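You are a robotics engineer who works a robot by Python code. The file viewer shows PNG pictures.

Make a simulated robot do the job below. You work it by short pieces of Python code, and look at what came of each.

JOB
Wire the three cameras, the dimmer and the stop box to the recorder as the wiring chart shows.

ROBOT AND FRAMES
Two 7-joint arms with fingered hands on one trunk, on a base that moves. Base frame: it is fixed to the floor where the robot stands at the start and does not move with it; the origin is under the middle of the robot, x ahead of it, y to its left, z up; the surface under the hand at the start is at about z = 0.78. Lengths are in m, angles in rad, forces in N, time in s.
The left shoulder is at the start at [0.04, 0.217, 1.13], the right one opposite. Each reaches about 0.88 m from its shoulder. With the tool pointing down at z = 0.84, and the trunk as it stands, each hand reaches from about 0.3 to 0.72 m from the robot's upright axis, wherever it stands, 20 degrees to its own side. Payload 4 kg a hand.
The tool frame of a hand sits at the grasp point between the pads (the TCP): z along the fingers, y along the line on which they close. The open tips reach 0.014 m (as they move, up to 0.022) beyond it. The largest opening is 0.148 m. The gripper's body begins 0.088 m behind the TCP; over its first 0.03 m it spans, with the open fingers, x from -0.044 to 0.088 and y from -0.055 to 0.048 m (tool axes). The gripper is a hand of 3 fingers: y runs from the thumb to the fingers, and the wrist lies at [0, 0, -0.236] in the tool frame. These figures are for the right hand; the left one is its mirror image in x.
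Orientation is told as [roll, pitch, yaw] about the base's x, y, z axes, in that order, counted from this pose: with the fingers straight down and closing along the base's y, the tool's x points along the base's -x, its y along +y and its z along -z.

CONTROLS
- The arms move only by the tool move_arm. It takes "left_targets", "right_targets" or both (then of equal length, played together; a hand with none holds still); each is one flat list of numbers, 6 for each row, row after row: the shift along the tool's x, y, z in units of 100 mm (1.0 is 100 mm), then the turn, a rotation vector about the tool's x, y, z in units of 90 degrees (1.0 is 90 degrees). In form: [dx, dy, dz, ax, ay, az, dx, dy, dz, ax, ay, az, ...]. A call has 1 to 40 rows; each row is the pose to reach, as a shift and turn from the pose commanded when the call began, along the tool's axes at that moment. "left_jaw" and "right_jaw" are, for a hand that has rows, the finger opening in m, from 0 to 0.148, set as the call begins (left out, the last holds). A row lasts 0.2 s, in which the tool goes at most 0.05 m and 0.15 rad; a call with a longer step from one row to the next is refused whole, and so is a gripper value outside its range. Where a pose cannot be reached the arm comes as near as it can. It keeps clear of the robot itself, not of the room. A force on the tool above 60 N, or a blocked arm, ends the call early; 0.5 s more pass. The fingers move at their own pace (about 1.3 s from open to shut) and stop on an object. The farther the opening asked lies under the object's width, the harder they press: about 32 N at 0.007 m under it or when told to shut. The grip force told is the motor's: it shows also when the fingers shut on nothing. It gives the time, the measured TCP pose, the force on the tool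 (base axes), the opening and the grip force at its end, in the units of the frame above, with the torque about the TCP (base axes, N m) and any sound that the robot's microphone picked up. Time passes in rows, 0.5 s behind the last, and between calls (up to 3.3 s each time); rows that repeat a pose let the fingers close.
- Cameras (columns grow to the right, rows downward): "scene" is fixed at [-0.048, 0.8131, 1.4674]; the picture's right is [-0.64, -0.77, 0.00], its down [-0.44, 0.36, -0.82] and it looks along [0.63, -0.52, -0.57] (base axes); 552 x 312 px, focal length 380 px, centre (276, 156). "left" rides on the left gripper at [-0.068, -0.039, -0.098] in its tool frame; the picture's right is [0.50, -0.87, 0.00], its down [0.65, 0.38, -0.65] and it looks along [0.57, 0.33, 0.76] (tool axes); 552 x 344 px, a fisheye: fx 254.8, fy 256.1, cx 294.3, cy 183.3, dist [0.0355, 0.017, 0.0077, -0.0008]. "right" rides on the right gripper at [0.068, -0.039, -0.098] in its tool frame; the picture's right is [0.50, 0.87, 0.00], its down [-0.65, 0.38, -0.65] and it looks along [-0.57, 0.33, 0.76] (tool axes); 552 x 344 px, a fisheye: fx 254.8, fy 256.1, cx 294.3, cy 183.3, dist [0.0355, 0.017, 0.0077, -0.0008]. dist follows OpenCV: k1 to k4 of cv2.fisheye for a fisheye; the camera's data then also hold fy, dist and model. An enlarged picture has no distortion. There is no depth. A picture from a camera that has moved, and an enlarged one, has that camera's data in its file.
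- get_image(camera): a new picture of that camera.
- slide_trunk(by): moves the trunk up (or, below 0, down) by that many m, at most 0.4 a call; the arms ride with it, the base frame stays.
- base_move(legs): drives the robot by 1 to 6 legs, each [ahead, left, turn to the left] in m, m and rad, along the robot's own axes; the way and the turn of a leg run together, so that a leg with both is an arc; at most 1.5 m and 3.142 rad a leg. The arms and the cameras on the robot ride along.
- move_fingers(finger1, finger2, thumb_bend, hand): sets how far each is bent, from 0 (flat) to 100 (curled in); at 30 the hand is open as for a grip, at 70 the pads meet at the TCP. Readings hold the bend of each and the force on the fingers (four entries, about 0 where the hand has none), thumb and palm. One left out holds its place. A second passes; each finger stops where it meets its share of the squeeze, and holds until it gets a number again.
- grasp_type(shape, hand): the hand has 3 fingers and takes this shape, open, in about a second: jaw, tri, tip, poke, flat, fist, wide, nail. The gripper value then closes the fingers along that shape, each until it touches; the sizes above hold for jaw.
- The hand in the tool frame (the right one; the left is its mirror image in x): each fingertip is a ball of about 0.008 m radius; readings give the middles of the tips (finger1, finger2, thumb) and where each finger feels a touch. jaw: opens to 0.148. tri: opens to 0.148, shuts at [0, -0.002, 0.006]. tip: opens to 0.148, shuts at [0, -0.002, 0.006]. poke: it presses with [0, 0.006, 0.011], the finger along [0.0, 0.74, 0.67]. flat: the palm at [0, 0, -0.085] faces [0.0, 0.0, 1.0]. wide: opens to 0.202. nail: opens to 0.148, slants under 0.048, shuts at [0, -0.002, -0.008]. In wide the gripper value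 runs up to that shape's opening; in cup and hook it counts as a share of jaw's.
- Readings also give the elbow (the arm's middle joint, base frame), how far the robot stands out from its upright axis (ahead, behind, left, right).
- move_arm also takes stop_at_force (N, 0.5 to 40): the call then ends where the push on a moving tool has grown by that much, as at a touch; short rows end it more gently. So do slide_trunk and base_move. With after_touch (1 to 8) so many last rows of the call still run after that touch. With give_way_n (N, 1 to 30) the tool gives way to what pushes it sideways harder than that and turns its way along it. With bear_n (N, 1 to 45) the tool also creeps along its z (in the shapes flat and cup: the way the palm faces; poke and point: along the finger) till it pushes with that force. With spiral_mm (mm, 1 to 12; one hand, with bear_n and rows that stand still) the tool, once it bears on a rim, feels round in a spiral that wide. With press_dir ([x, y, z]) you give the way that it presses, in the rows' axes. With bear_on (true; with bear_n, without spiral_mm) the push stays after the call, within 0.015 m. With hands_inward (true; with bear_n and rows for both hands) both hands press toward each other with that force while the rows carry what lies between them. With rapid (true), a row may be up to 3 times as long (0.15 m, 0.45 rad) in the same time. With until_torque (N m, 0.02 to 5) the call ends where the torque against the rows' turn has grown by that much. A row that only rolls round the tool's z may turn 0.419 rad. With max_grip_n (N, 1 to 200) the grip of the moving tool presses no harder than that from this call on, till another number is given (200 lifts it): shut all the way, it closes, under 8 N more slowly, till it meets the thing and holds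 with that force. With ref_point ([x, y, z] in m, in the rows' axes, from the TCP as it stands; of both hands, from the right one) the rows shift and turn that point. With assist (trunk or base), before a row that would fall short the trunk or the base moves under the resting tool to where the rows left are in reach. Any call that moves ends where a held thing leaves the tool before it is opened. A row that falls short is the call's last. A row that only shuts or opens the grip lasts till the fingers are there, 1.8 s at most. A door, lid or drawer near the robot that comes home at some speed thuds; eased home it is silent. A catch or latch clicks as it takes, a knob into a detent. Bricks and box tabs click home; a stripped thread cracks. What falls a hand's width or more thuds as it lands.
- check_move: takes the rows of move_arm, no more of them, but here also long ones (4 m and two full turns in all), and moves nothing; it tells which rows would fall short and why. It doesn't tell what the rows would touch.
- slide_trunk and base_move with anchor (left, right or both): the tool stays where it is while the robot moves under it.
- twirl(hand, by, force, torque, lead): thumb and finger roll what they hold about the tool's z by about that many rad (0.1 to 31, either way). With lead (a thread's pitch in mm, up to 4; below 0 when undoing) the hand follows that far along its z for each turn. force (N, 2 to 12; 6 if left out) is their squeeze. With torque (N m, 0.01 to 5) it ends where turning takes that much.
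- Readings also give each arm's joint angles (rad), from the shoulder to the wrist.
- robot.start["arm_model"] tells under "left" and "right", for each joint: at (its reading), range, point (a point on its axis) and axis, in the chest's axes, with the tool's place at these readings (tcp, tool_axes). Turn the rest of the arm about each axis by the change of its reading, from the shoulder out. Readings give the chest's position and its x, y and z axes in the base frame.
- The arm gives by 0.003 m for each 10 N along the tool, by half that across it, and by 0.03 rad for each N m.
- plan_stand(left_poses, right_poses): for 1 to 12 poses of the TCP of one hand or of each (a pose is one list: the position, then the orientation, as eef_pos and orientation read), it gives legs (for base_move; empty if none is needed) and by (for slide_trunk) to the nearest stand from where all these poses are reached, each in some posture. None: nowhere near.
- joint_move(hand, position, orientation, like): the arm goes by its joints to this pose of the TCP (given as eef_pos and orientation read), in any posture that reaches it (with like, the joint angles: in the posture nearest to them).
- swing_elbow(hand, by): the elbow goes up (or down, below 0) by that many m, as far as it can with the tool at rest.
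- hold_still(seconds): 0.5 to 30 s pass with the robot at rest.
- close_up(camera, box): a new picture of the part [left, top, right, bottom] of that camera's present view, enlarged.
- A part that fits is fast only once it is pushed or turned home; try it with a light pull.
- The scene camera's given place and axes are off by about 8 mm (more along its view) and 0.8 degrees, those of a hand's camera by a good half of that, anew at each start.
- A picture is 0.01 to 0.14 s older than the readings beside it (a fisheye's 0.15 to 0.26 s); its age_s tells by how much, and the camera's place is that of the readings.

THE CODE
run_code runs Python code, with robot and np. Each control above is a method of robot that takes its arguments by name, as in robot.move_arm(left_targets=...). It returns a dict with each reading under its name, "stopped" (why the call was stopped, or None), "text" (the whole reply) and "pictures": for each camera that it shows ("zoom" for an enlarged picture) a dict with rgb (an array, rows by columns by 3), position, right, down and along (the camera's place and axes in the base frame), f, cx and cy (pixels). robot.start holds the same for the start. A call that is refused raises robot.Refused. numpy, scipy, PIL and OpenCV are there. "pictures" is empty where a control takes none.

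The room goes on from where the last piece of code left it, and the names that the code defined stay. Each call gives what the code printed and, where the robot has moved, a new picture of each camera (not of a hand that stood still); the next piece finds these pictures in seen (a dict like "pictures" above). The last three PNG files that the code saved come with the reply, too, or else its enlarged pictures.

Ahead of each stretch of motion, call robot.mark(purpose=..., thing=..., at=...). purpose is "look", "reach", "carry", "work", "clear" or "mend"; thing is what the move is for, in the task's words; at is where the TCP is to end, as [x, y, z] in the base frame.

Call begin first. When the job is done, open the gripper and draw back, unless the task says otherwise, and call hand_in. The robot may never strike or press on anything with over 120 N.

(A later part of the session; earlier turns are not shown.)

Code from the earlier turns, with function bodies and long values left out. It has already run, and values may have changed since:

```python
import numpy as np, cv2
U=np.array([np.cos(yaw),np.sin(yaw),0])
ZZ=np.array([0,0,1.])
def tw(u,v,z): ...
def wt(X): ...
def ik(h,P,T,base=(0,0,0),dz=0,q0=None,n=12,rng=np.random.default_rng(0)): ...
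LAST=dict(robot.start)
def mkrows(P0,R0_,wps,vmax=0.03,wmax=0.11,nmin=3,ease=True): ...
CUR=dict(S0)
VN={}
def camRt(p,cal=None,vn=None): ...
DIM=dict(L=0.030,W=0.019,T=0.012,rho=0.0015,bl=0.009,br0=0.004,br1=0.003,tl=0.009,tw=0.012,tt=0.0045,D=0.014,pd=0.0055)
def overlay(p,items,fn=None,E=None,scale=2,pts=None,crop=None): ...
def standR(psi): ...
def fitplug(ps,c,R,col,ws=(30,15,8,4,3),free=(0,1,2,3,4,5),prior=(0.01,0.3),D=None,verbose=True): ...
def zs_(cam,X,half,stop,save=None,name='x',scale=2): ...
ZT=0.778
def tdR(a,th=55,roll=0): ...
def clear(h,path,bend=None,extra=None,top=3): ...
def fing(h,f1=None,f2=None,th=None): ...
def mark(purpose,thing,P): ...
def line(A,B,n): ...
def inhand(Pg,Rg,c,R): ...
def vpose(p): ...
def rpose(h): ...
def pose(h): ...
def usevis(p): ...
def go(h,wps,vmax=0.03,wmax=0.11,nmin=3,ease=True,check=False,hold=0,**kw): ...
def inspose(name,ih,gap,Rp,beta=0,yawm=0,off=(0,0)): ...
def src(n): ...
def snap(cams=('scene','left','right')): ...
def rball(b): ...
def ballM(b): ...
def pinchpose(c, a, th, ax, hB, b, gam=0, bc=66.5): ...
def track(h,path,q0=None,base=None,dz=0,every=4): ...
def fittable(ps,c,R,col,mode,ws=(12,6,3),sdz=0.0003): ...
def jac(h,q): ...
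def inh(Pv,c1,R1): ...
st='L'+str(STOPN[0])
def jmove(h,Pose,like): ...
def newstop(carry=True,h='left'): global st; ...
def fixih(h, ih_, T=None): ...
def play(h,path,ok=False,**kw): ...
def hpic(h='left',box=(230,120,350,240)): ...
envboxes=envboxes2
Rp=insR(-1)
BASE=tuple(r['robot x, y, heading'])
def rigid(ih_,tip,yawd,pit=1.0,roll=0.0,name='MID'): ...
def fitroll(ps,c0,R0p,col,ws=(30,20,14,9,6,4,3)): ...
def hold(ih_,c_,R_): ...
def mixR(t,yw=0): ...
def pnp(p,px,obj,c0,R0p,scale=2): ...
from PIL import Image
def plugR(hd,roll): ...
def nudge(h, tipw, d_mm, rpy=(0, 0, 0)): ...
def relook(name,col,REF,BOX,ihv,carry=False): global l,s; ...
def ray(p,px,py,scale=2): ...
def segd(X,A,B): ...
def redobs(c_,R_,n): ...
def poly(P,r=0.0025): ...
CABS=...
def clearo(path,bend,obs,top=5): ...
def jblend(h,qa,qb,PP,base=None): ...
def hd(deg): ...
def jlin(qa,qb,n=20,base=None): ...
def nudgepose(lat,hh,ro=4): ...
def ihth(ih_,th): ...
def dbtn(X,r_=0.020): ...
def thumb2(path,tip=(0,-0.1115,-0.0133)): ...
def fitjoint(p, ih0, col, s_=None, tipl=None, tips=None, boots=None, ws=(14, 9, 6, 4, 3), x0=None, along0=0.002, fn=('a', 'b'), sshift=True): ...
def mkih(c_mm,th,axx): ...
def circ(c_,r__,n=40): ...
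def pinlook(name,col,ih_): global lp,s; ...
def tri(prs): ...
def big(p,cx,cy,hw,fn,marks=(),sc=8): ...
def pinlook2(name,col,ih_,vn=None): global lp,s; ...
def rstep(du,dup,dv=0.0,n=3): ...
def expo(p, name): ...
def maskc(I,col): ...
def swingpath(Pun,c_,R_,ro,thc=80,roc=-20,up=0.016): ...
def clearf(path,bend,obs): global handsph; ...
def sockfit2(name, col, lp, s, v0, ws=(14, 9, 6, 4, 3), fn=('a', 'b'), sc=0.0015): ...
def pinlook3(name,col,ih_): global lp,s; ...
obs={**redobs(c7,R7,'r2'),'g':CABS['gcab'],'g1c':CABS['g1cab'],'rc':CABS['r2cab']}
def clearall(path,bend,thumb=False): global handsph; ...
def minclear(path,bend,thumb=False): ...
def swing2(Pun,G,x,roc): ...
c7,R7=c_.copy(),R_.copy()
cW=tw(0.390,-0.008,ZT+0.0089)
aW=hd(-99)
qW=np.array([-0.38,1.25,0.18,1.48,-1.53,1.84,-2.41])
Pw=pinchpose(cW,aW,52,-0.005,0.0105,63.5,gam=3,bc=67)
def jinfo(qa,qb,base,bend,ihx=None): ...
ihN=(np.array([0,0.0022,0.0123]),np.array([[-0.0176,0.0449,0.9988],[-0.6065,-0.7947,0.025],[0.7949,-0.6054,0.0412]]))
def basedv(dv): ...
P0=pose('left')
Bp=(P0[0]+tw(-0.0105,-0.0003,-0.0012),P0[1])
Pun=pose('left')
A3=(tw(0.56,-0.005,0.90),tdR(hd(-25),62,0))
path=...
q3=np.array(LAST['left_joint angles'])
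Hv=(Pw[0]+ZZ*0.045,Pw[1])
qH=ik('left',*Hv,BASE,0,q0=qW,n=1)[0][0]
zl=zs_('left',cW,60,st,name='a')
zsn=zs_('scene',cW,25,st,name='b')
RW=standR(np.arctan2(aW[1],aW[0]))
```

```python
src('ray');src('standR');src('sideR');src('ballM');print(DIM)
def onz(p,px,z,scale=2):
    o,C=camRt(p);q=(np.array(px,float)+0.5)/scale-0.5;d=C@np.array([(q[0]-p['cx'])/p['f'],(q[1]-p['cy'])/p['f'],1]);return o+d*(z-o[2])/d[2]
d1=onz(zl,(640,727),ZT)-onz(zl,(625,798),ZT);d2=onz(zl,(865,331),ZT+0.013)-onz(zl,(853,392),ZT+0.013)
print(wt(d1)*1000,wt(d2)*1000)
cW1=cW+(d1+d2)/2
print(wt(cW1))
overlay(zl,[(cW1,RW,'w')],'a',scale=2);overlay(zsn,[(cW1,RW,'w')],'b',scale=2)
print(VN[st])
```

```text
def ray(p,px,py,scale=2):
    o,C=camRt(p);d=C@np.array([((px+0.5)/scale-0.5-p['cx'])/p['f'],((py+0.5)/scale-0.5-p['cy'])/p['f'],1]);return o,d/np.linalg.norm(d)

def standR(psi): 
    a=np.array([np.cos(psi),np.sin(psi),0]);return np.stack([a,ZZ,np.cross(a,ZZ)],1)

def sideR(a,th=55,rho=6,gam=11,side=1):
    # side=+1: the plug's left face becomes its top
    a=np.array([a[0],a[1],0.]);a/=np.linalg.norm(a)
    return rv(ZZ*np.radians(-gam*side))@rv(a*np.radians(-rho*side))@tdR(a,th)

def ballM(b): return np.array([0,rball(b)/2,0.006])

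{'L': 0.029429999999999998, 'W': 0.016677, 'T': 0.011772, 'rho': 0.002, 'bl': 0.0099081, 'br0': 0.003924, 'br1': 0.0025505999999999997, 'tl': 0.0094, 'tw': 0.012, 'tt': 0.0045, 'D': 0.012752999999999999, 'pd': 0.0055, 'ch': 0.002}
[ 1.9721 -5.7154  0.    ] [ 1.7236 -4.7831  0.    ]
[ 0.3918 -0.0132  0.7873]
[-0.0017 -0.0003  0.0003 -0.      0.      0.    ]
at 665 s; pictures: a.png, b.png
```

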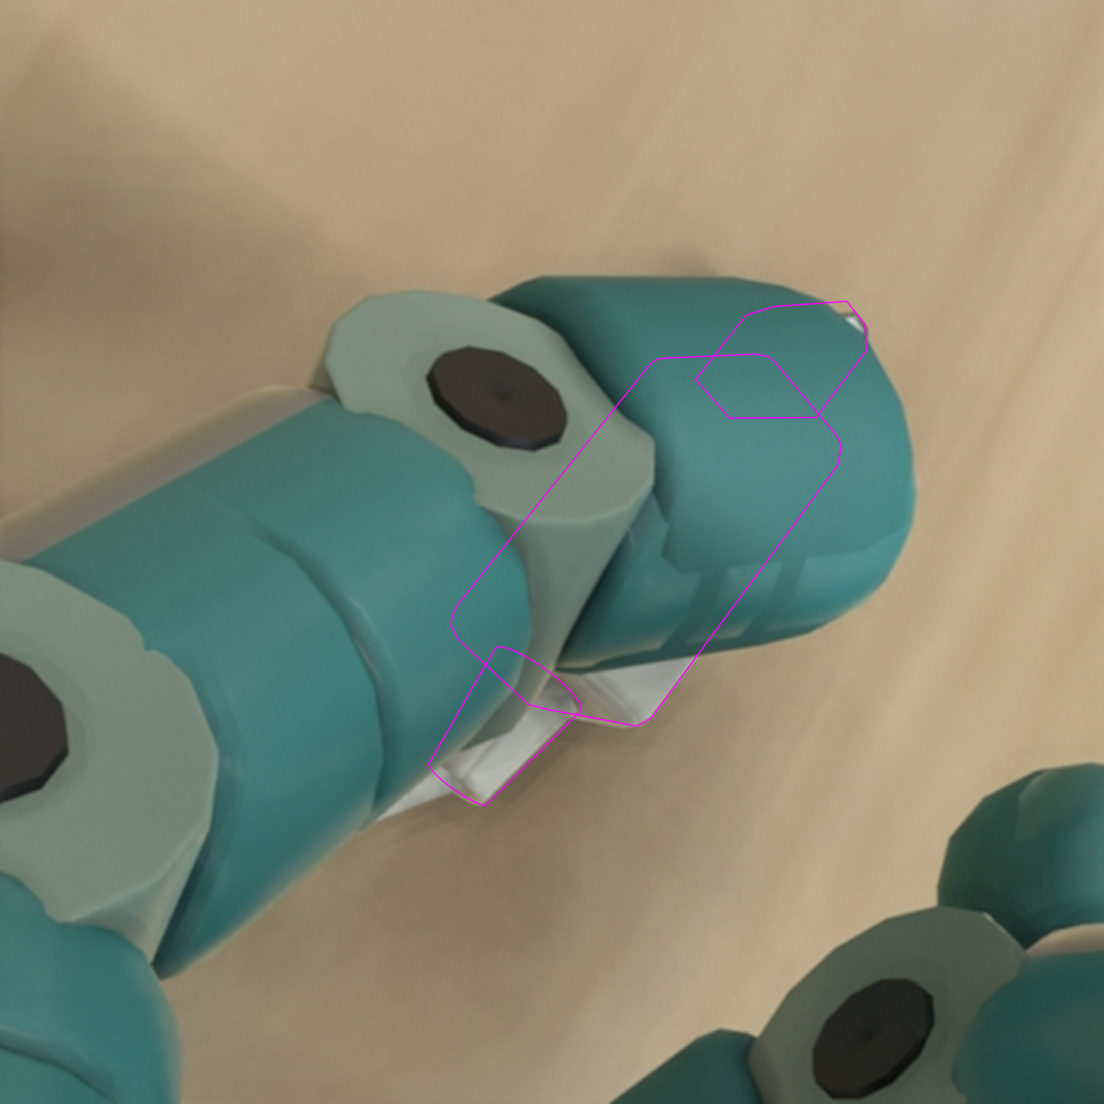

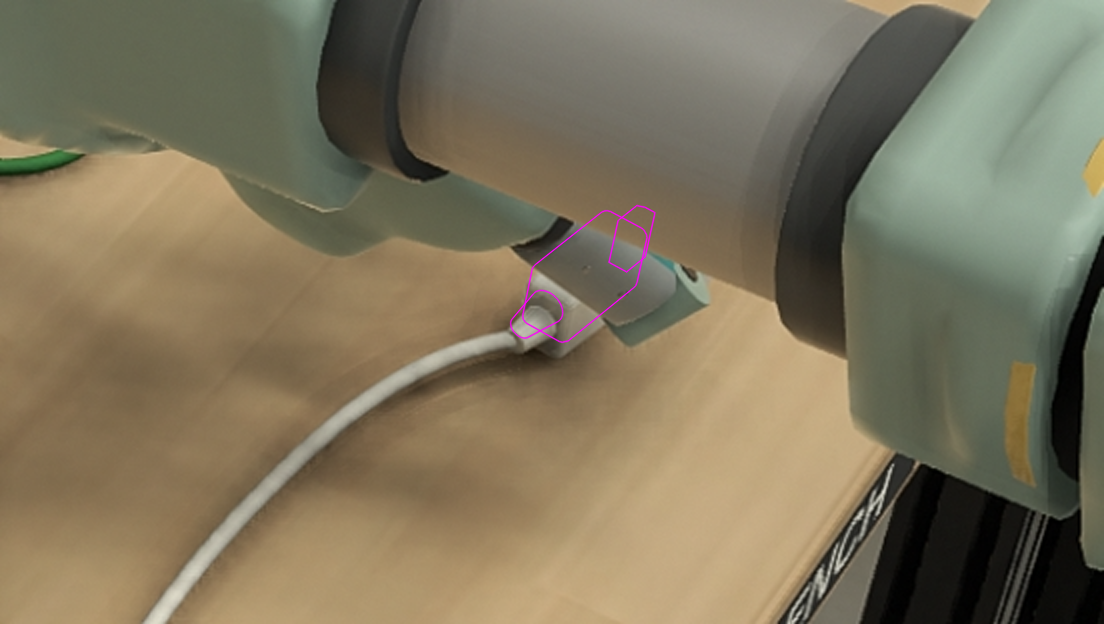

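```python
usevis(zl)
Pw=pinchpose(cW1,aW,52,-0.005,0.0108,63.5,gam=3,bc=67)
print(wt(Pw[0]))
mark('reach','white plug',Pw[0])
r=go('left',[(Pw[0]+ZZ*0.018,Pw[1])],vmax=0.012,hold=2)
newstop()
zl=zs_('left',cW1,60,st,name='a')
overlay(zl,[(cW1,RW,'w')],'a',scale=2)
Image.fromarray(cv2.resize(zl['rgb'],None,fx=2,fy=2,interpolation=cv2.INTER_CUBIC)).save('c.png')
```

```text
visual-read tcp mm [ 0.8 -0.1 -2.4] [-0.09 -0.05 -0.15]
[ 0.3927 -0.0078  0.801 ]
t 666.4 stopped None | uvz [ 0.393  -0.0066  0.82  ] F(uvz) [-0.1  0.4 -0.1] T [ 0.02 -0.    0.01] w 0.0365 gf 0.1
   q [-0.449, 1.265, 0.307, 1.538, -1.539, 1.871, -2.356] elb [0.154 0.178 1.018] bend [63.0, 63.0, 100.0] ff [0.0, 0.0, 0.0, 0.0, 0.0, 0.1] tips [[-0.0184, 0.0096, 0.0056], [0.0182, 0.0096, 0.0065], [-0.0001, 0.0291, -0.0371]]
   > left joints allow a turn about the tool's z of: [0.524, -5.411]
   err mm(uvz) [ 1.1  1.1 -1.4] deg [-0.13 -0.04 -0.07] rows 5
at 666 s; pictures: scene, left, a.png, c.png
```

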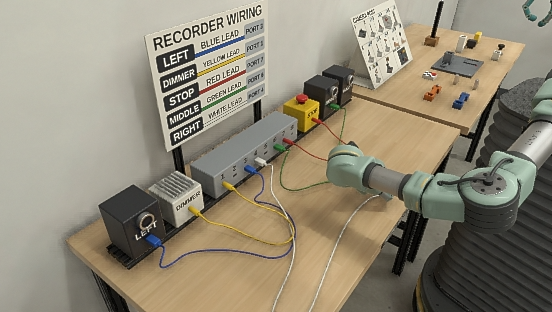

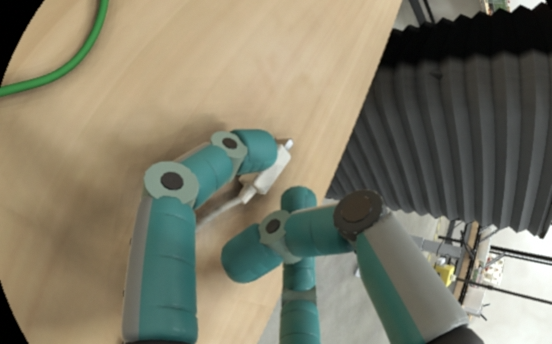

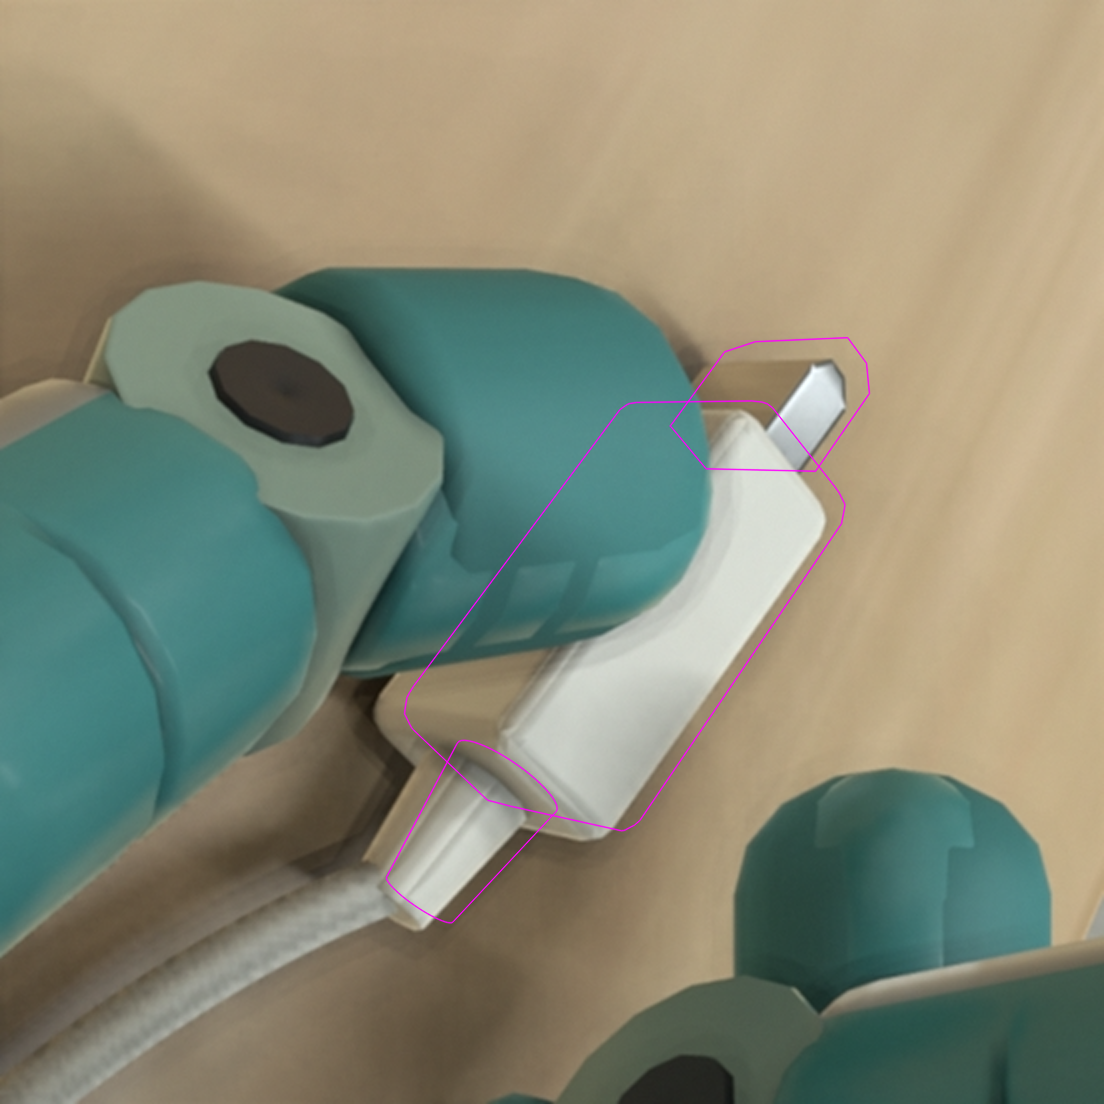

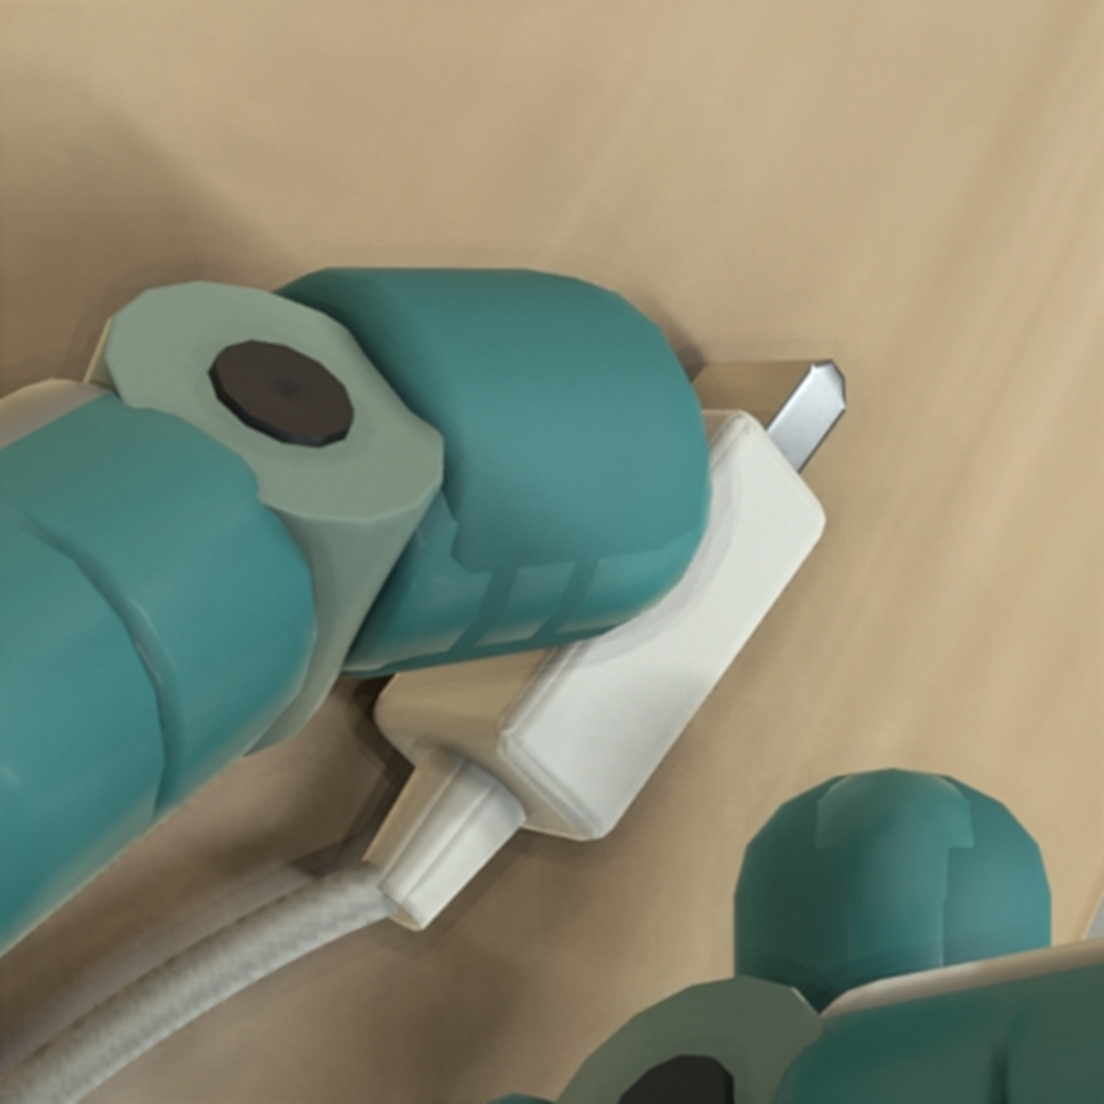

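```python
d1=onz(zl,(595,838),ZT+0.016)-onz(zl,(628,830),ZT+0.016)
c2=cW1+d1
c2,R2,Es=fittable([zl],c2,RW,'w','stand',ws=(10,6,3))
overlay(zl,[(c2,R2,'w')],'a',E=Es[0],scale=2)
c3,R3,Es=fitplug([zl],c2,R2,'w',ws=(6,4,3))
print(wt(c3),wt(R3[:,0]),wt(R3[:,1]))
Pv=vpose(zl);print(wt(Pv[0]),wt(rpose('left')[0]))
inh_=inhand(*Pv,c2,R2);print((inh_[0]*1000).round(1));inh_=inhand(*Pv,c3,R3);print((inh_[0]*1000).round(1))
```

```text
table fit uvz [ 0.3932 -0.0117  0.7872] yaw -100.1 dz 0.0 n [120] med 0.23
  fit n [120] med px 0.12 sd(mm,deg) [0.07 0.15 0.1  0.45 0.17 0.25]
[ 0.3931 -0.0117  0.7871] [-0.1776 -0.9841 -0.0002] [ 0.0109 -0.0022  0.9999]
[ 0.3942 -0.0065  0.8194] [ 0.393  -0.0066  0.82  ]
[-0.  22.  24.1]
[ 0.  22.1 24.1]
at 666 s; pictures: a.png
```

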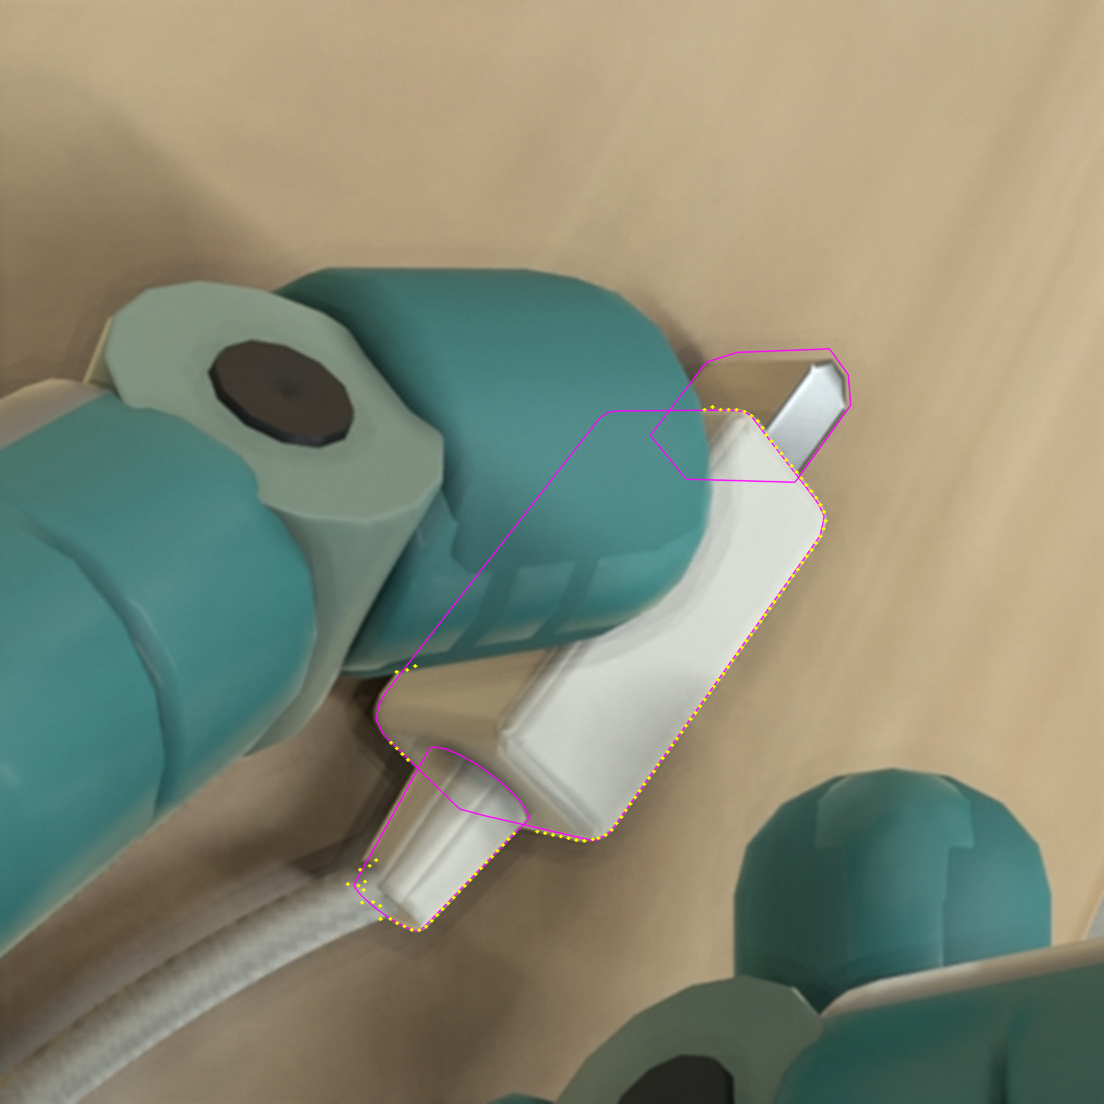

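```python
cW=c2.copy();aW=R2[:,0].copy();RW=R2.copy()
usevis(zl)
Pw=pinchpose(cW,aW,52,-0.005,0.0108,63.5,gam=3,bc=67)
print(wt(Pw[0]),(inhand(*Pw,cW,RW)[0]*1000).round(1))
mark('reach','white plug',Pw[0])
r=go('left',[Pw],vmax=0.007,hold=2,stop_at_force=5)
newstop()
zl=zs_('left',cW,60,st,name='a')
c2,R2,Es=fittable([zl],cW,RW,'w','stand',ws=(24,12,6,3))
overlay(zl,[(c2,R2,'w')],'a',E=Es[0],scale=2)
Pv=vpose(zl);print(wt(Pv[0]),wt(rpose('left')[0]),(inhand(*Pv,c2,R2)[0]*1000).round(1))
```

```text
visual-read tcp mm [ 1.2  0.1 -0.6] [-0.14  0.03 -0.01]
[ 0.3941 -0.0063  0.801 ] [-0.3  7.6 12.9]
t 667.9 stopped None | uvz [ 0.393  -0.009   0.8017] F(uvz) [-0.2 -0.8  0.3] T [-0.   -0.01 -0.01] w 0.0362 gf 0.1
   q [-0.375, 1.26, 0.194, 1.497, -1.541, 1.855, -2.398] elb [0.162 0.171 1.018] bend [63.0, 63.0, 100.0] ff [0.0, 0.0, 0.1, 0.1, 0.0, 0.0] tips [[-0.0184, 0.0096, 0.0056], [0.0182, 0.0096, 0.0065], [0.0006, 0.0278, -0.0379]]
   > left joints allow a turn about the tool's z of: [0.524, -5.411]
   err mm(uvz) [ 0.1 -2.6  0. ] deg [-0.23 -0.14 -0.08] rows 6
  table fit uvz [ 0.3942 -0.0107  0.787 ] yaw -100.0 dz -0.2 n [136] med 0.36
[ 0.3948 -0.0062  0.7985] [ 0.393  -0.009   0.8017] [-0.5  6.2 10.7]
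at 668 s; pictures: scene, left, a.png
```

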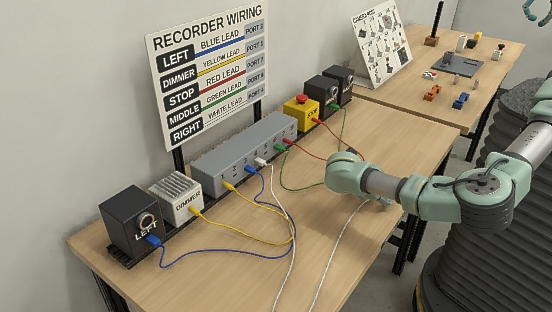

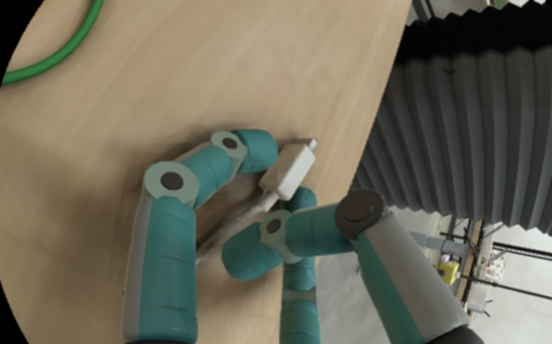

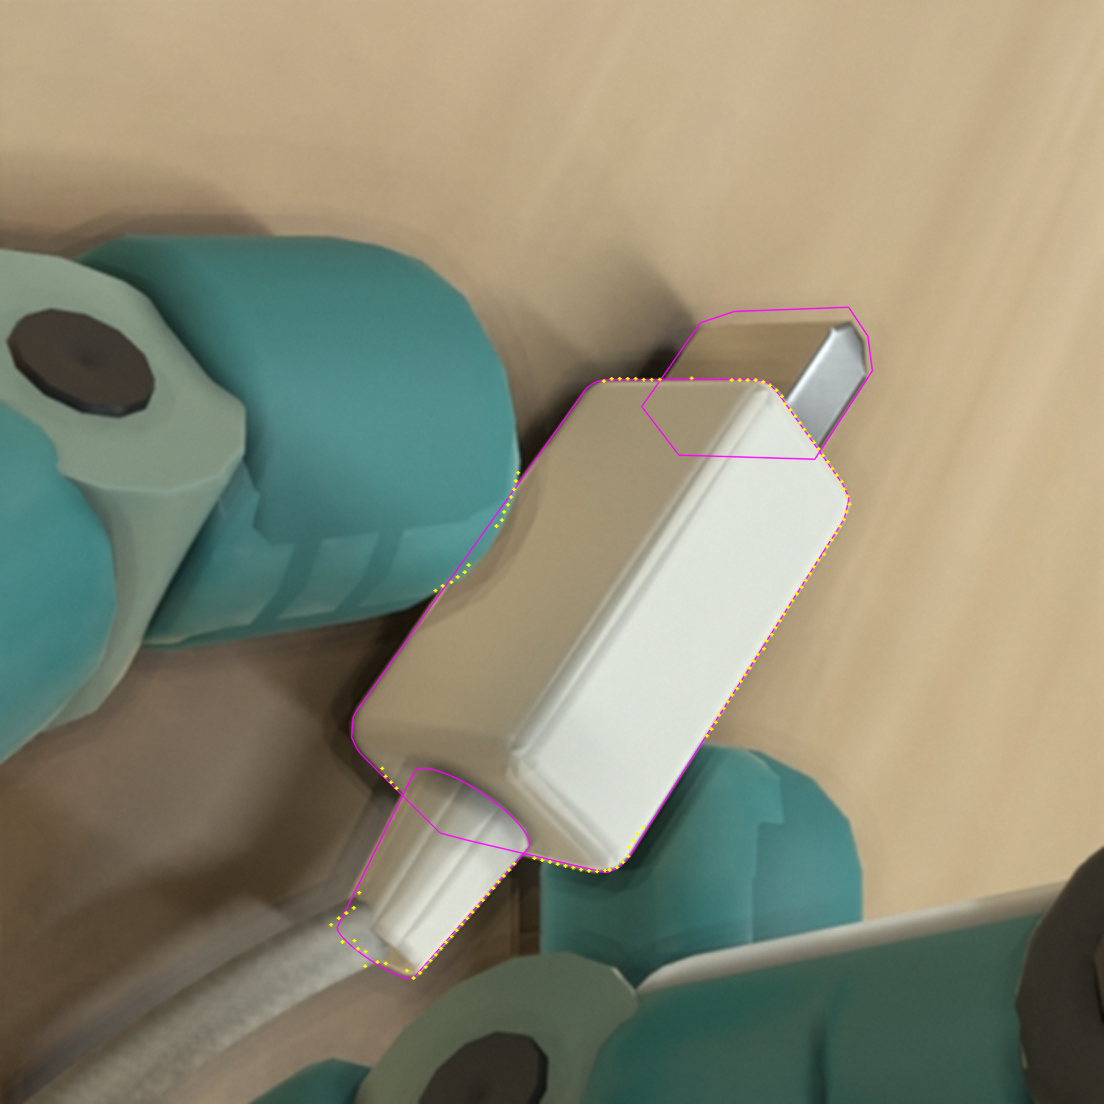

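```python
c3,R3,Es=fitplug([zl],c2,R2,'w',ws=(6,4,3))
print(wt(c3),wt(R3[:,0]),wt(R3[:,1]))
ih0=inh(Pv,c3,R3)
for b in (63.5,67,69.5):
    print(b,(ih0[1].T@(ballM(b)-ih0[0])*1000).round(1),rball(b))
print(ihN[0]*1000,ihN[1].round(3))
print(LAST['left_finger forces'],LAST['left_touch'],LAST.get('left_mean force'))
```

```text
fit n [140] med px 0.32 sd(mm,deg) [0.08 0.15 0.1  0.44 0.17 0.24]
[ 0.3936 -0.0109  0.7864] [-0.1824 -0.9832 -0.0069] [ 0.0295 -0.0125  0.9995]
  in hand mm [ 0.   6.5 11.3] axis [-0.042 -0.612  0.79 ] thick [ 0.999 -0.049  0.015]
  touch [array([-0.9,  2.9, -3.8]), array([0.9, 2. , 4.8]), array([ 1. ,  8.2, -0.7])] tips [array([ -5.7,   1.5, -18.6]), array([-6.5, -0.1, 17.9]), array([-51.9,  13.3,  -1.2])]
63.5 [-6.5  0.2 -0.3] 0.020649999999999998
67 [-4.4  2.9 -0.1] 0.013774999999999999
69.5 [-3.   4.8 -0. ] 0.0089625
[ 0.   2.2 12.3] [[-0.018  0.045  0.999]
 [-0.606 -0.795  0.025]
 [ 0.795 -0.605  0.041]]
[0.0, 0.0, 0.1, 0.1, 0.0, 0.0] [[-0.0038, 0.0049, 0.0088], [0.0047, 0.0041, 0.0108], [-0.001, -0.0006, 0.0071]] [0.21, 0.21, -0.01]
at 668 s; pictures: none, as the robot has not moved
```

```python
usevis(zl)
mark('reach','white plug',Pv[0])
r=fing('left',69.5,69.5)
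print(r.get('left_touch'),r['left_finger forces'])
newstop()
zp=hpic()
Pv=vpose(zp)
c4,R4=Pv[0]+Pv[1]@ih0[0],Pv[1]@ih0[1]
overlay(zp,[(c4,R4,'w')],'a',scale=2)
```

```text
visual-read tcp mm [ 1.7  2.8 -3.2] [-0.04  0.11 -0.16]
t 669.0 stopped None | uvz [ 0.3929 -0.009   0.8016] F(uvz) [-0.3 -0.1  1.2] T [0.02 0.01 0.  ] w 0.0388 gf 11.4
   q [-0.375, 1.26, 0.194, 1.497, -1.541, 1.855, -2.398] elb [0.162 0.171 1.018] bend [67.0, 68.0, 100.0] ff [10.8, 10.8, 0.0, 0.0, 0.1, 0.1] tips [[-0.0114, 0.0038, 0.0078], [0.0109, 0.0033, 0.0069], [0.0006, 0.0278, -0.0379]]
[[-0.0065, 0.0027, 0.0074], [0.0058, 0.0028, 0.0069], None] [10.8, 10.8, 0.0, 0.0, 0.1, 0.1]
at 669 s; pictures: scene, a.png
```

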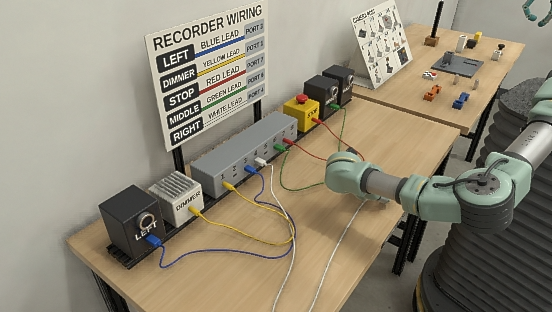

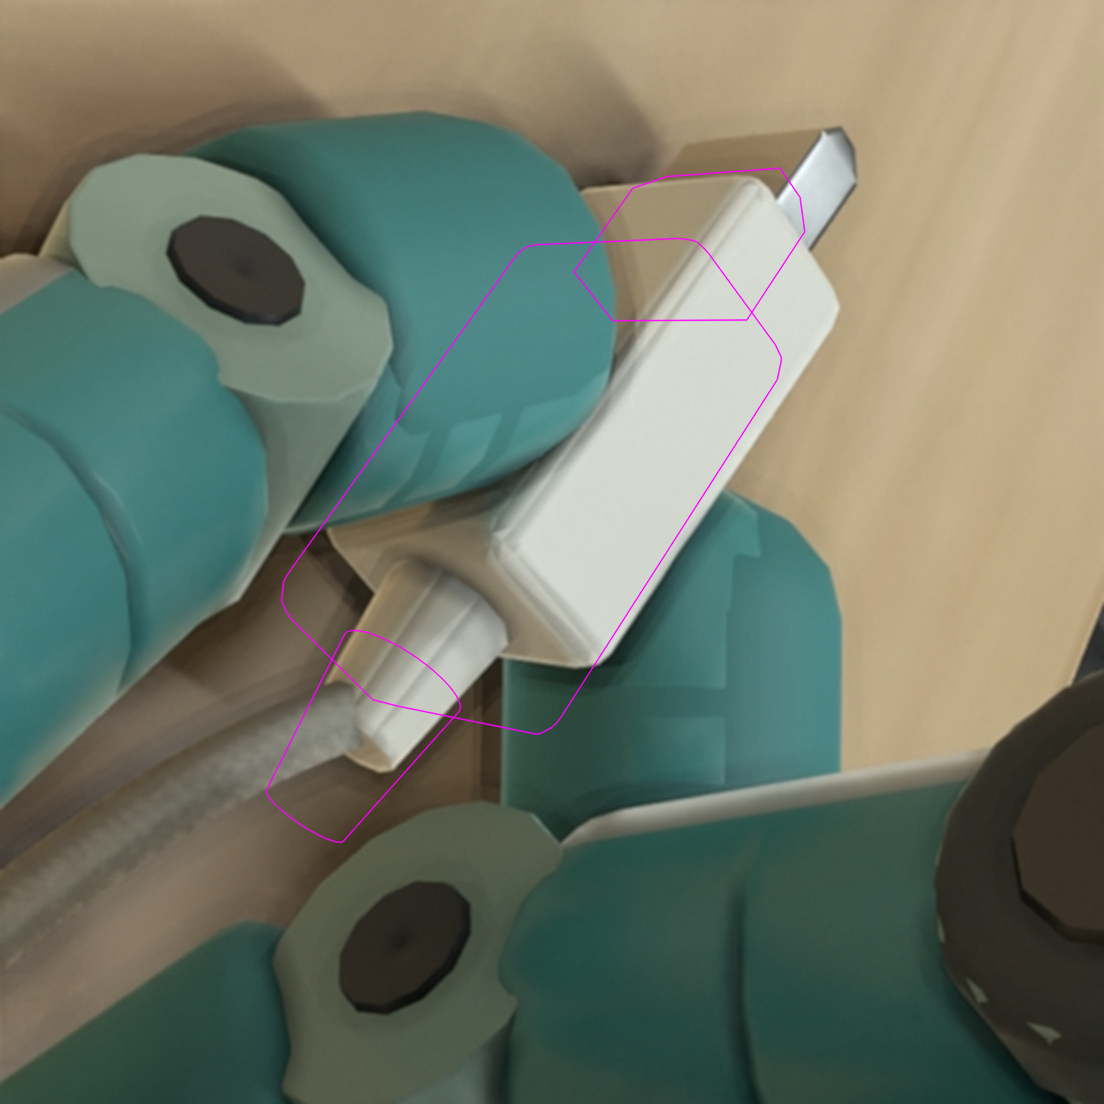

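```python
Lh,Wh,Th=DIM['L']*500,DIM['W']*500,DIM['T']*500
# top face corners (plug y up): near = -z (towards finger on picture-left)
px=[(752,184),(838,305),(598,664),(497,542)]
obj=[(Lh-.6,Wh-.6,-Th+.6),(Lh-.6,Wh-.6,Th-.6),(-Lh+.6,Wh-.6,Th-.6),(-Lh+.6,Wh-.6,-Th+.6)]
c5,R5=pnp(zp,px,obj,Pv[0]+Pv[1]@ihN[0],R4)
c5,R5,Es=fitplug([zp],c5,R5,'w',ws=(8,5,3))
overlay(zp,[(c5,R5,'w')],'a',E=Es[0],scale=2)
ih=inh(Pv,c5,R5);ih=fixih('left',ih);print((ih[0]*1000).round(1))
print(wt(c5),wt(R5[:,0]),wt(R5[:,1]))
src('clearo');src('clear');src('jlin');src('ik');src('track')
```

```text
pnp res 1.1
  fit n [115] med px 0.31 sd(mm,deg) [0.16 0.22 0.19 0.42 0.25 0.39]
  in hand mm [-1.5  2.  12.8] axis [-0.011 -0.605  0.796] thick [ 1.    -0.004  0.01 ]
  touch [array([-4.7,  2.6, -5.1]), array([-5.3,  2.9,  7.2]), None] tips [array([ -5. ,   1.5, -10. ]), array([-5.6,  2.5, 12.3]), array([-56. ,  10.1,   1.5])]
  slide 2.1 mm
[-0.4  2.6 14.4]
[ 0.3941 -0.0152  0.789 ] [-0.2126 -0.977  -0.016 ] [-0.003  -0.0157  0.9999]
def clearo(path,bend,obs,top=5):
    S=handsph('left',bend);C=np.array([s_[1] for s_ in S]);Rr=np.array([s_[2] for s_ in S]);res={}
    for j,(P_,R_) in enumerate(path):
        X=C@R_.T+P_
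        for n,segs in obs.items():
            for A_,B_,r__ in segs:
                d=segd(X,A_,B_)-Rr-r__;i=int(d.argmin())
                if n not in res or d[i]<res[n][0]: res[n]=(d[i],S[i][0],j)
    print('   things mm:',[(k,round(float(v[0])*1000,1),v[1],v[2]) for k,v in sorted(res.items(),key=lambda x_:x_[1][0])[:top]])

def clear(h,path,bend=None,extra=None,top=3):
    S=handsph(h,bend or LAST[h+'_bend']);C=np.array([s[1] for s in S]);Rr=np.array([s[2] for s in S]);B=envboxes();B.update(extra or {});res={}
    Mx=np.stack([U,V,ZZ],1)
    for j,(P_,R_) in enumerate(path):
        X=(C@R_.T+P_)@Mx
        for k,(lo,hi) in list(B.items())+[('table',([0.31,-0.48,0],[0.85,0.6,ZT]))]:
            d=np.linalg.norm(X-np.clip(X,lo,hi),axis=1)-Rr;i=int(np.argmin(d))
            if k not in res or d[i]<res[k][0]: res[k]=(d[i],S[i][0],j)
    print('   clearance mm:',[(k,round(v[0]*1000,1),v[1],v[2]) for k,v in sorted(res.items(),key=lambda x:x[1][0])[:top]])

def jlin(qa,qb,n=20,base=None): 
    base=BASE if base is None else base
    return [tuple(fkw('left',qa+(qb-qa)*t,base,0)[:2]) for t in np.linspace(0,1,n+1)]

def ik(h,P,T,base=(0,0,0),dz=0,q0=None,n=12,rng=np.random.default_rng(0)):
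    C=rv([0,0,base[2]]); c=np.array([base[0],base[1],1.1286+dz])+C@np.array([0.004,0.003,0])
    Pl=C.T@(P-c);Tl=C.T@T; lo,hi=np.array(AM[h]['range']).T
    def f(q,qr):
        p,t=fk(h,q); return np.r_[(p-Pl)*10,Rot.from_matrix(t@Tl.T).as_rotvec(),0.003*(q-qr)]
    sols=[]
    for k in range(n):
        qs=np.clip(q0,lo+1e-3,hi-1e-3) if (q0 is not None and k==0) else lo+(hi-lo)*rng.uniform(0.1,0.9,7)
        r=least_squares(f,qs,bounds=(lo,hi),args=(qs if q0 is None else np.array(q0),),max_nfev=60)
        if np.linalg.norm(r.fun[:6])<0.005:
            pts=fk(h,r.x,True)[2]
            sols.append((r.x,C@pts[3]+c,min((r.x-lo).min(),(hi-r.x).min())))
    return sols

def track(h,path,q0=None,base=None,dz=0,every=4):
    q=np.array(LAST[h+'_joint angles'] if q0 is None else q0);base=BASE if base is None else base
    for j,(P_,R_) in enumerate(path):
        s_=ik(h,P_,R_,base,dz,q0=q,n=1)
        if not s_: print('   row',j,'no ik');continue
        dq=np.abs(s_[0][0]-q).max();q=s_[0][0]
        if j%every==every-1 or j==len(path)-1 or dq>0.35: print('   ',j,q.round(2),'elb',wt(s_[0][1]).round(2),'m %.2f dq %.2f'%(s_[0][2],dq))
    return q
at 669 s; pictures: a.png
```

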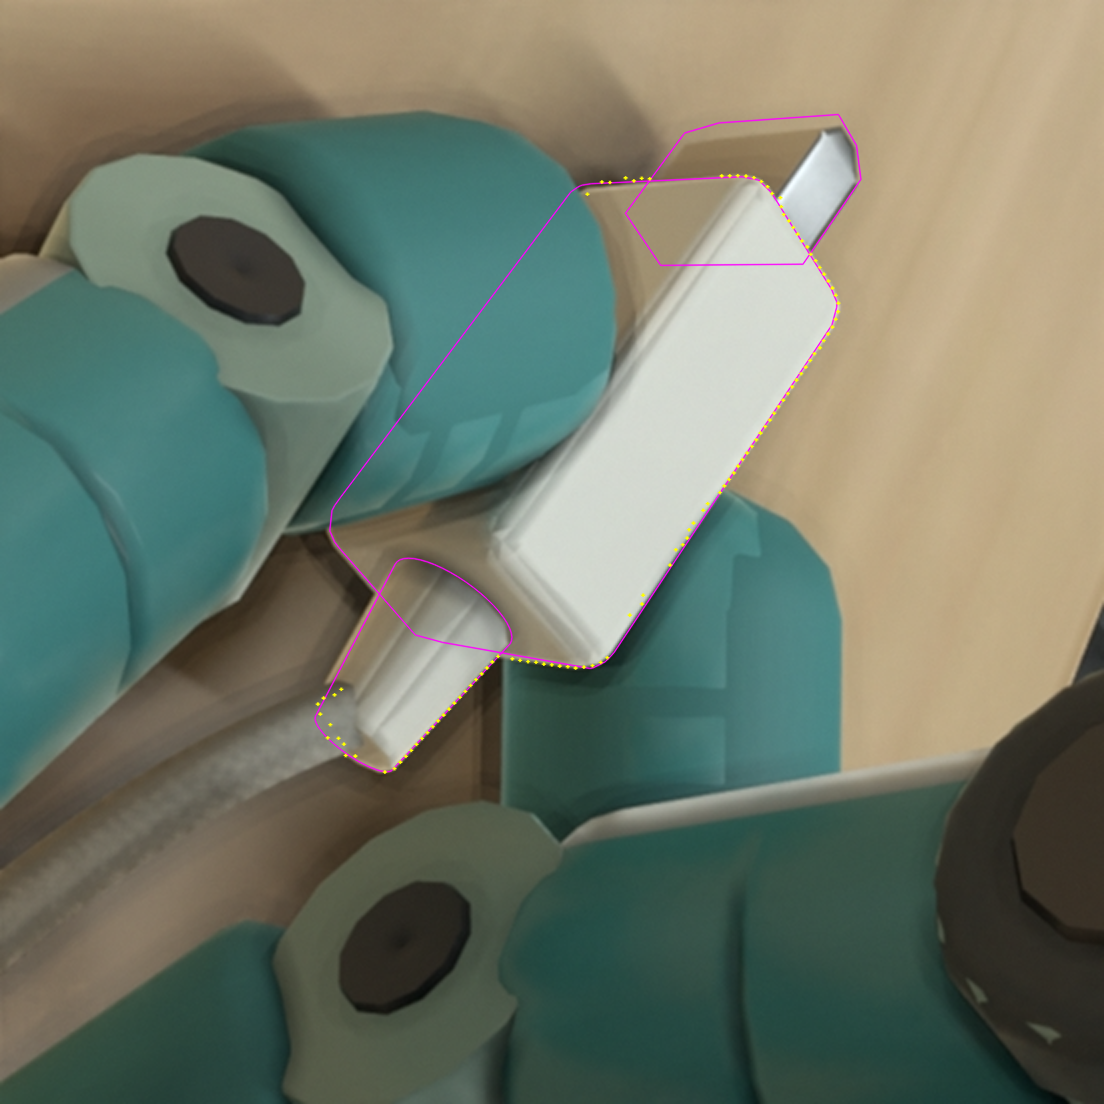

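```python
print(CABS.keys() if hasattr(CABS,'keys') else CABS)
for k,v in CABS.items(): print(k,[(wt(a).round(3),wt(b).round(3),r_) for a,b,r_ in v])
print(envboxes())
usevis(zp)
P0=pose('left');Lf=(P0[0]+ZZ*0.10,P0[1])
path=mkrows(*P0,[Lf],0.02,0.1,3,True)
qL=track('left',path,every=20)
for dv in (-0.51,-0.53):
    b2=basedv(dv)
    T1=hold(ih,tw(0.61,-0.37,0.90),plugR(-35,-50))
    s=ik('left',*T1,b2,0,q0=np.array([0.72,1.04,-0.92,2.3,0.68,-1.54,-2.25]),n=1)
    print(dv,s[0][0].round(2),s[0][2])
    J=jinfo(qL,s[0][0],b2,(67,68,100),ih)
    Ti=inspose('RIGHT',ih,0.009,Rp,2.0)
    path2=mkrows(*T1,[inspose('RIGHT',ih,0.035,Rp,2.0),Ti],0.02,0.1,3,True)
    track('left',path2,q0=s[0][0],base=b2);clear('left',path2,(67,68,100))
```

```text
dict_keys(['gcab', 'r1cab', 'r2cab', 'g1cab'])
gcab [(array([ 0.68 , -0.274,  0.834]), array([ 0.664, -0.268,  0.835]), 0.0025), (array([ 0.664, -0.268,  0.835]), array([ 0.65 , -0.24 ,  0.825]), 0.0025), (array([ 0.65 , -0.24 ,  0.825]), array([ 0.637, -0.198,  0.808]), 0.0025), (array([ 0.637, -0.198,  0.808]), array([ 0.633, -0.186,  0.804]), 0.0025), (array([ 0.633, -0.186,  0.804]), array([ 0.624, -0.162,  0.797]), 0.0025), (array([ 0.624, -0.162,  0.797]), array([ 0.597, -0.11 ,  0.788]), 0.0025), (array([ 0.597, -0.11 ,  0.788]), array([ 0.565, -0.08 ,  0.782]), 0.0025), (array([ 0.565, -0.08 ,  0.782]), array([ 0.52 , -0.045,  0.782]), 0.0025), (array([ 0.52 , -0.045,  0.782]), array([ 0.5  , -0.   ,  0.782]), 0.0025), (array([ 0.5  , -0.   ,  0.782]), array([0.54 , 0.055, 0.782]), 0.0025)]
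r1cab [(array([ 0.681, -0.153,  0.834]), array([ 0.659, -0.148,  0.826]), 0.0025), (array([ 0.659, -0.148,  0.826]), array([ 0.638, -0.155,  0.81 ]), 0.0025), (array([ 0.638, -0.155,  0.81 ]), array([ 0.622, -0.175,  0.8  ]), 0.0025), (array([ 0.622, -0.175,  0.8  ]), array([ 0.613, -0.2  ,  0.793]), 0.0025), (array([ 0.613, -0.2  ,  0.793]), array([ 0.63 , -0.26 ,  0.782]), 0.0025)]
r2cab [(array([0.676, 0.007, 0.833]), array([0.655, 0.01 , 0.826]), 0.0025), (array([0.655, 0.01 , 0.826]), array([0.63 , 0.003, 0.808]), 0.0025), (array([0.63 , 0.003, 0.808]), array([ 0.6 , -0.02,  0.79]), 0.0025), (array([ 0.6 , -0.02,  0.79]), array([ 0.57 , -0.06 ,  0.783]), 0.0025)]
g1cab [(array([0.681, 0.051, 0.834]), array([0.668, 0.047, 0.836]), 0.0025), (array([0.668, 0.047, 0.836]), array([0.662, 0.053, 0.832]), 0.0025), (array([0.662, 0.053, 0.832]), array([0.66 , 0.065, 0.822]), 0.0025), (array([0.66 , 0.065, 0.822]), array([0.645, 0.1  , 0.8  ]), 0.0025), (array([0.645, 0.1  , 0.8  ]), array([0.62 , 0.14 , 0.783]), 0.0025)]
{'rail': ([0.7262, -0.47, 0], [0.81, 0.57, 0.802]), 'rec': ([0.7204, np.float64(-0.06853619281513754), 0.8025], [np.float64(0.8002721594168586), np.float64(0.30303005773696934), 0.879]), 'chart': ([0.853, -0.1, 0.0], [0.9, 0.33, 1.25]), 'wall': ([0.875, -1, 0], [1.0, 1.5, 2]), 'dim': ([0.7204, np.float64(0.3432078436173019), 0.8025], [np.float64(0.8002721594168586), np.float64(0.43120784361730186), 0.888]), 'stop': ([0.7204, np.float64(-0.19712061508701878), 0.8025], [np.float64(0.8002721594168586), np.float64(-0.1091206150870188), 0.88]), 'button': ([0.745, -0.175, 0], [0.787, -0.133, 0.902]), 'LEFT': ([0.7204, np.float64(0.4631871846096431), 0.8025], [np.float64(0.8002721594168586), np.float64(0.5511871846096431), 0.917]), 'LEFTlens': ([np.float64(0.7072721594168586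), np.float64(0.48918718460964306), 0.872], [np.float64(0.7202721594168586), np.float64(0.5251871846096431), 0.909]), 'MID': ([0.7204, np.float64(-0.3176535189550787), 0.8025], [np.float64(0.8002721594168586), np.float64(-0.22965351895507874), 0.917]), 'MIDlens': ([np.float64(0.7072721594168586), np.float64(-0.29165351895507874), 0.872], [np.float64(0.7202721594168586), np.float64(-0.2556535189550787), 0.909]), 'RIGHT': ([0.7204, np.float64(-0.43752566500903006), 0.8025], [np.float64(0.8002721594168586), np.float64(-0.3495256650090301), 0.917]), 'RIGHTlens': ([np.float64(0.7072721594168586), np.float64(-0.4115256650090301), 0.872], [np.float64(0.7202721594168586), np.float64(-0.37552566500903006), 0.909])}
  visual-read tcp mm [ 1.7  2.8 -3.2] [-0.04  0.08 -0.15]
    5 [-0.52  1.3   0.54  1.6  -1.57  2.02 -2.29] elb [0.16 0.18 1.05] m 0.63 dq 0.03
-0.51 [ 0.73  0.96 -0.94  2.31  0.66 -1.66 -2.23] 0.20386495364925938
  zmin 0.896 zmax 1.010 ends 0.898 0.908 umax 0.644 off line 0.111 turn 137
   clearance mm: [('RIGHTlens', np.float64(66.4), 'f2tip', 17), ('RIGHT', np.float64(70.3), 'f1tip', 17), ('MID', np.float64(75.8), 'f1tip', 16)]
      [ 0.395 -0.146  0.898] z [-0.18 -0.77 -0.62] y [ 0.14  0.6  -0.79] ('plug ax', array([-0.21, -0.98, -0.02]))
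      [ 0.486 -0.246  0.921] z [ 0.18 -0.91 -0.37] y [ 0.47  0.41 -0.78] ('plug ax', array([-0.13, -0.98,  0.18]))
      [ 0.57  -0.312  0.986] z [ 0.52 -0.85 -0.01] y [ 0.55  0.34 -0.77] ('plug ax', array([ 0.09, -0.88,  0.46]))
      [ 0.63  -0.336  1.009] z [ 0.79 -0.6   0.09] y [ 0.38  0.36 -0.85] ('plug ax', array([ 0.41, -0.69,  0.6 ]))
      [ 0.641 -0.358  0.963] z [ 0.92 -0.36 -0.15] y [ 0.05  0.49 -0.87] ('plug ax', array([ 0.71, -0.57,  0.41]))
      [ 0.598 -0.37   0.908] z [ 0.87 -0.14 -0.47] y [-0.2   0.77 -0.61] ('plug ax', array([ 0.82, -0.57, -0.  ]))
    3 [ 0.68  0.66 -1.02  2.19  0.55 -2.24 -2.18] elb [ 0.34 -0.16  0.9 ] m 0.33 dq 0.16
    7 [ 0.68  0.42 -1.13  1.8   0.34 -2.5  -2.16] elb [ 0.34 -0.24  0.87] m 0.37 dq 0.10
    11 [ 0.75  0.31 -1.21  1.48  0.26 -2.48 -2.14] elb [ 0.35 -0.28  0.88] m 0.38 dq 0.06
    15 [ 0.84  0.28 -1.28  1.32  0.27 -2.36 -2.15] elb [ 0.37 -0.3   0.9 ] m 0.51 dq 0.02
   clearance mm: [('table', np.float64(9.3), 'f2pip', 13), ('RIGHTlens', np.float64(28.2), 'f1tip', 15), ('RIGHT', np.float64(33.3), 'f1tip', 15)]
-0.53 [ 0.71  1.02 -0.93  2.31  0.64 -1.59 -2.25] 0.19942288319599033
  zmin 0.897 zmax 1.013 ends 0.898 0.908 umax 0.640 off line 0.108 turn 135
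   clearance mm: [('RIGHTlens', np.float64(68.2), 'f1tip', 17), ('RIGHT', np.float64(73.5), 'f1tip', 17), ('MID', np.float64(82.4), 'f1dist', 17)]
      [ 0.395 -0.166  0.898] z [-0.18 -0.77 -0.62] y [ 0.14  0.6  -0.79] ('plug ax', array([-0.21, -0.98, -0.02]))
      [ 0.483 -0.265  0.922] z [ 0.17 -0.91 -0.38] y [ 0.47  0.42 -0.78] ('plug ax', array([-0.14, -0.98,  0.17]))
      [ 0.564 -0.331  0.987] z [ 0.5  -0.87 -0.03] y [ 0.55  0.35 -0.76] ('plug ax', array([ 0.07, -0.9 ,  0.44]))
      [ 0.624 -0.353  1.012] z [ 0.77 -0.63  0.08] y [ 0.4   0.38 -0.84] ('plug ax', array([ 0.38, -0.72,  0.58]))
      [ 0.639 -0.367  0.967] z [ 0.91 -0.38 -0.15] y [ 0.07  0.51 -0.86] ('plug ax', array([ 0.69, -0.6 ,  0.41]))
      [ 0.598 -0.37   0.908] z [ 0.87 -0.14 -0.47] y [-0.2   0.77 -0.61] ('plug ax', array([ 0.82, -0.57, -0.  ]))
    3 [ 0.67  0.72 -1.01  2.21  0.54 -2.19 -2.19] elb [ 0.33 -0.16  0.91] m 0.30 dq 0.17
    7 [ 0.66  0.47 -1.12  1.84  0.32 -2.47 -2.18] elb [ 0.34 -0.24  0.87] m 0.40 dq 0.10
    11 [ 0.73  0.36 -1.2   1.53  0.25 -2.46 -2.16] elb [ 0.35 -0.29  0.88] m 0.40 dq 0.06
    15 [ 0.82  0.33 -1.26  1.37  0.25 -2.34 -2.17] elb [ 0.37 -0.3   0.9 ] m 0.52 dq 0.02
   clearance mm: [('table', np.float64(9.3), 'f2pip', 13), ('RIGHTlens', np.float64(28.2), 'f1tip', 15), ('RIGHT', np.float64(33.3), 'f1tip', 15)]
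at 669 s; pictures: none, as the robot has not moved
```

```python
snap()
z1=robot.close_up(camera='scene',box=[330,20,530,150])['pictures']['zoom'];z1['cam']='scene';z1['stop']=None
big(z1['rgb'],'a') if False else Image.fromarray(cv2.resize(z1['rgb'],None,fx=2,fy=2,interpolation=cv2.INTER_CUBIC)).save('a.png')
Image.fromarray(cv2.resize(CUR['right']['rgb'],None,fx=2,fy=2,interpolation=cv2.INTER_CUBIC)).save('b.png')
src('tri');print(wt(CUR['right']['position']),wt(CUR['right']['along']))
```

```text
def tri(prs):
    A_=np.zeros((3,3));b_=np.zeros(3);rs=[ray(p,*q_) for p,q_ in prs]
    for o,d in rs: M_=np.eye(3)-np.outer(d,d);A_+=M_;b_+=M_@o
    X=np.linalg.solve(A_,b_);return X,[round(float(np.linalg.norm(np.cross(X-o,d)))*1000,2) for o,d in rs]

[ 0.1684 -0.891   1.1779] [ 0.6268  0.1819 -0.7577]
at 669 s; pictures: a.png, b.png
```

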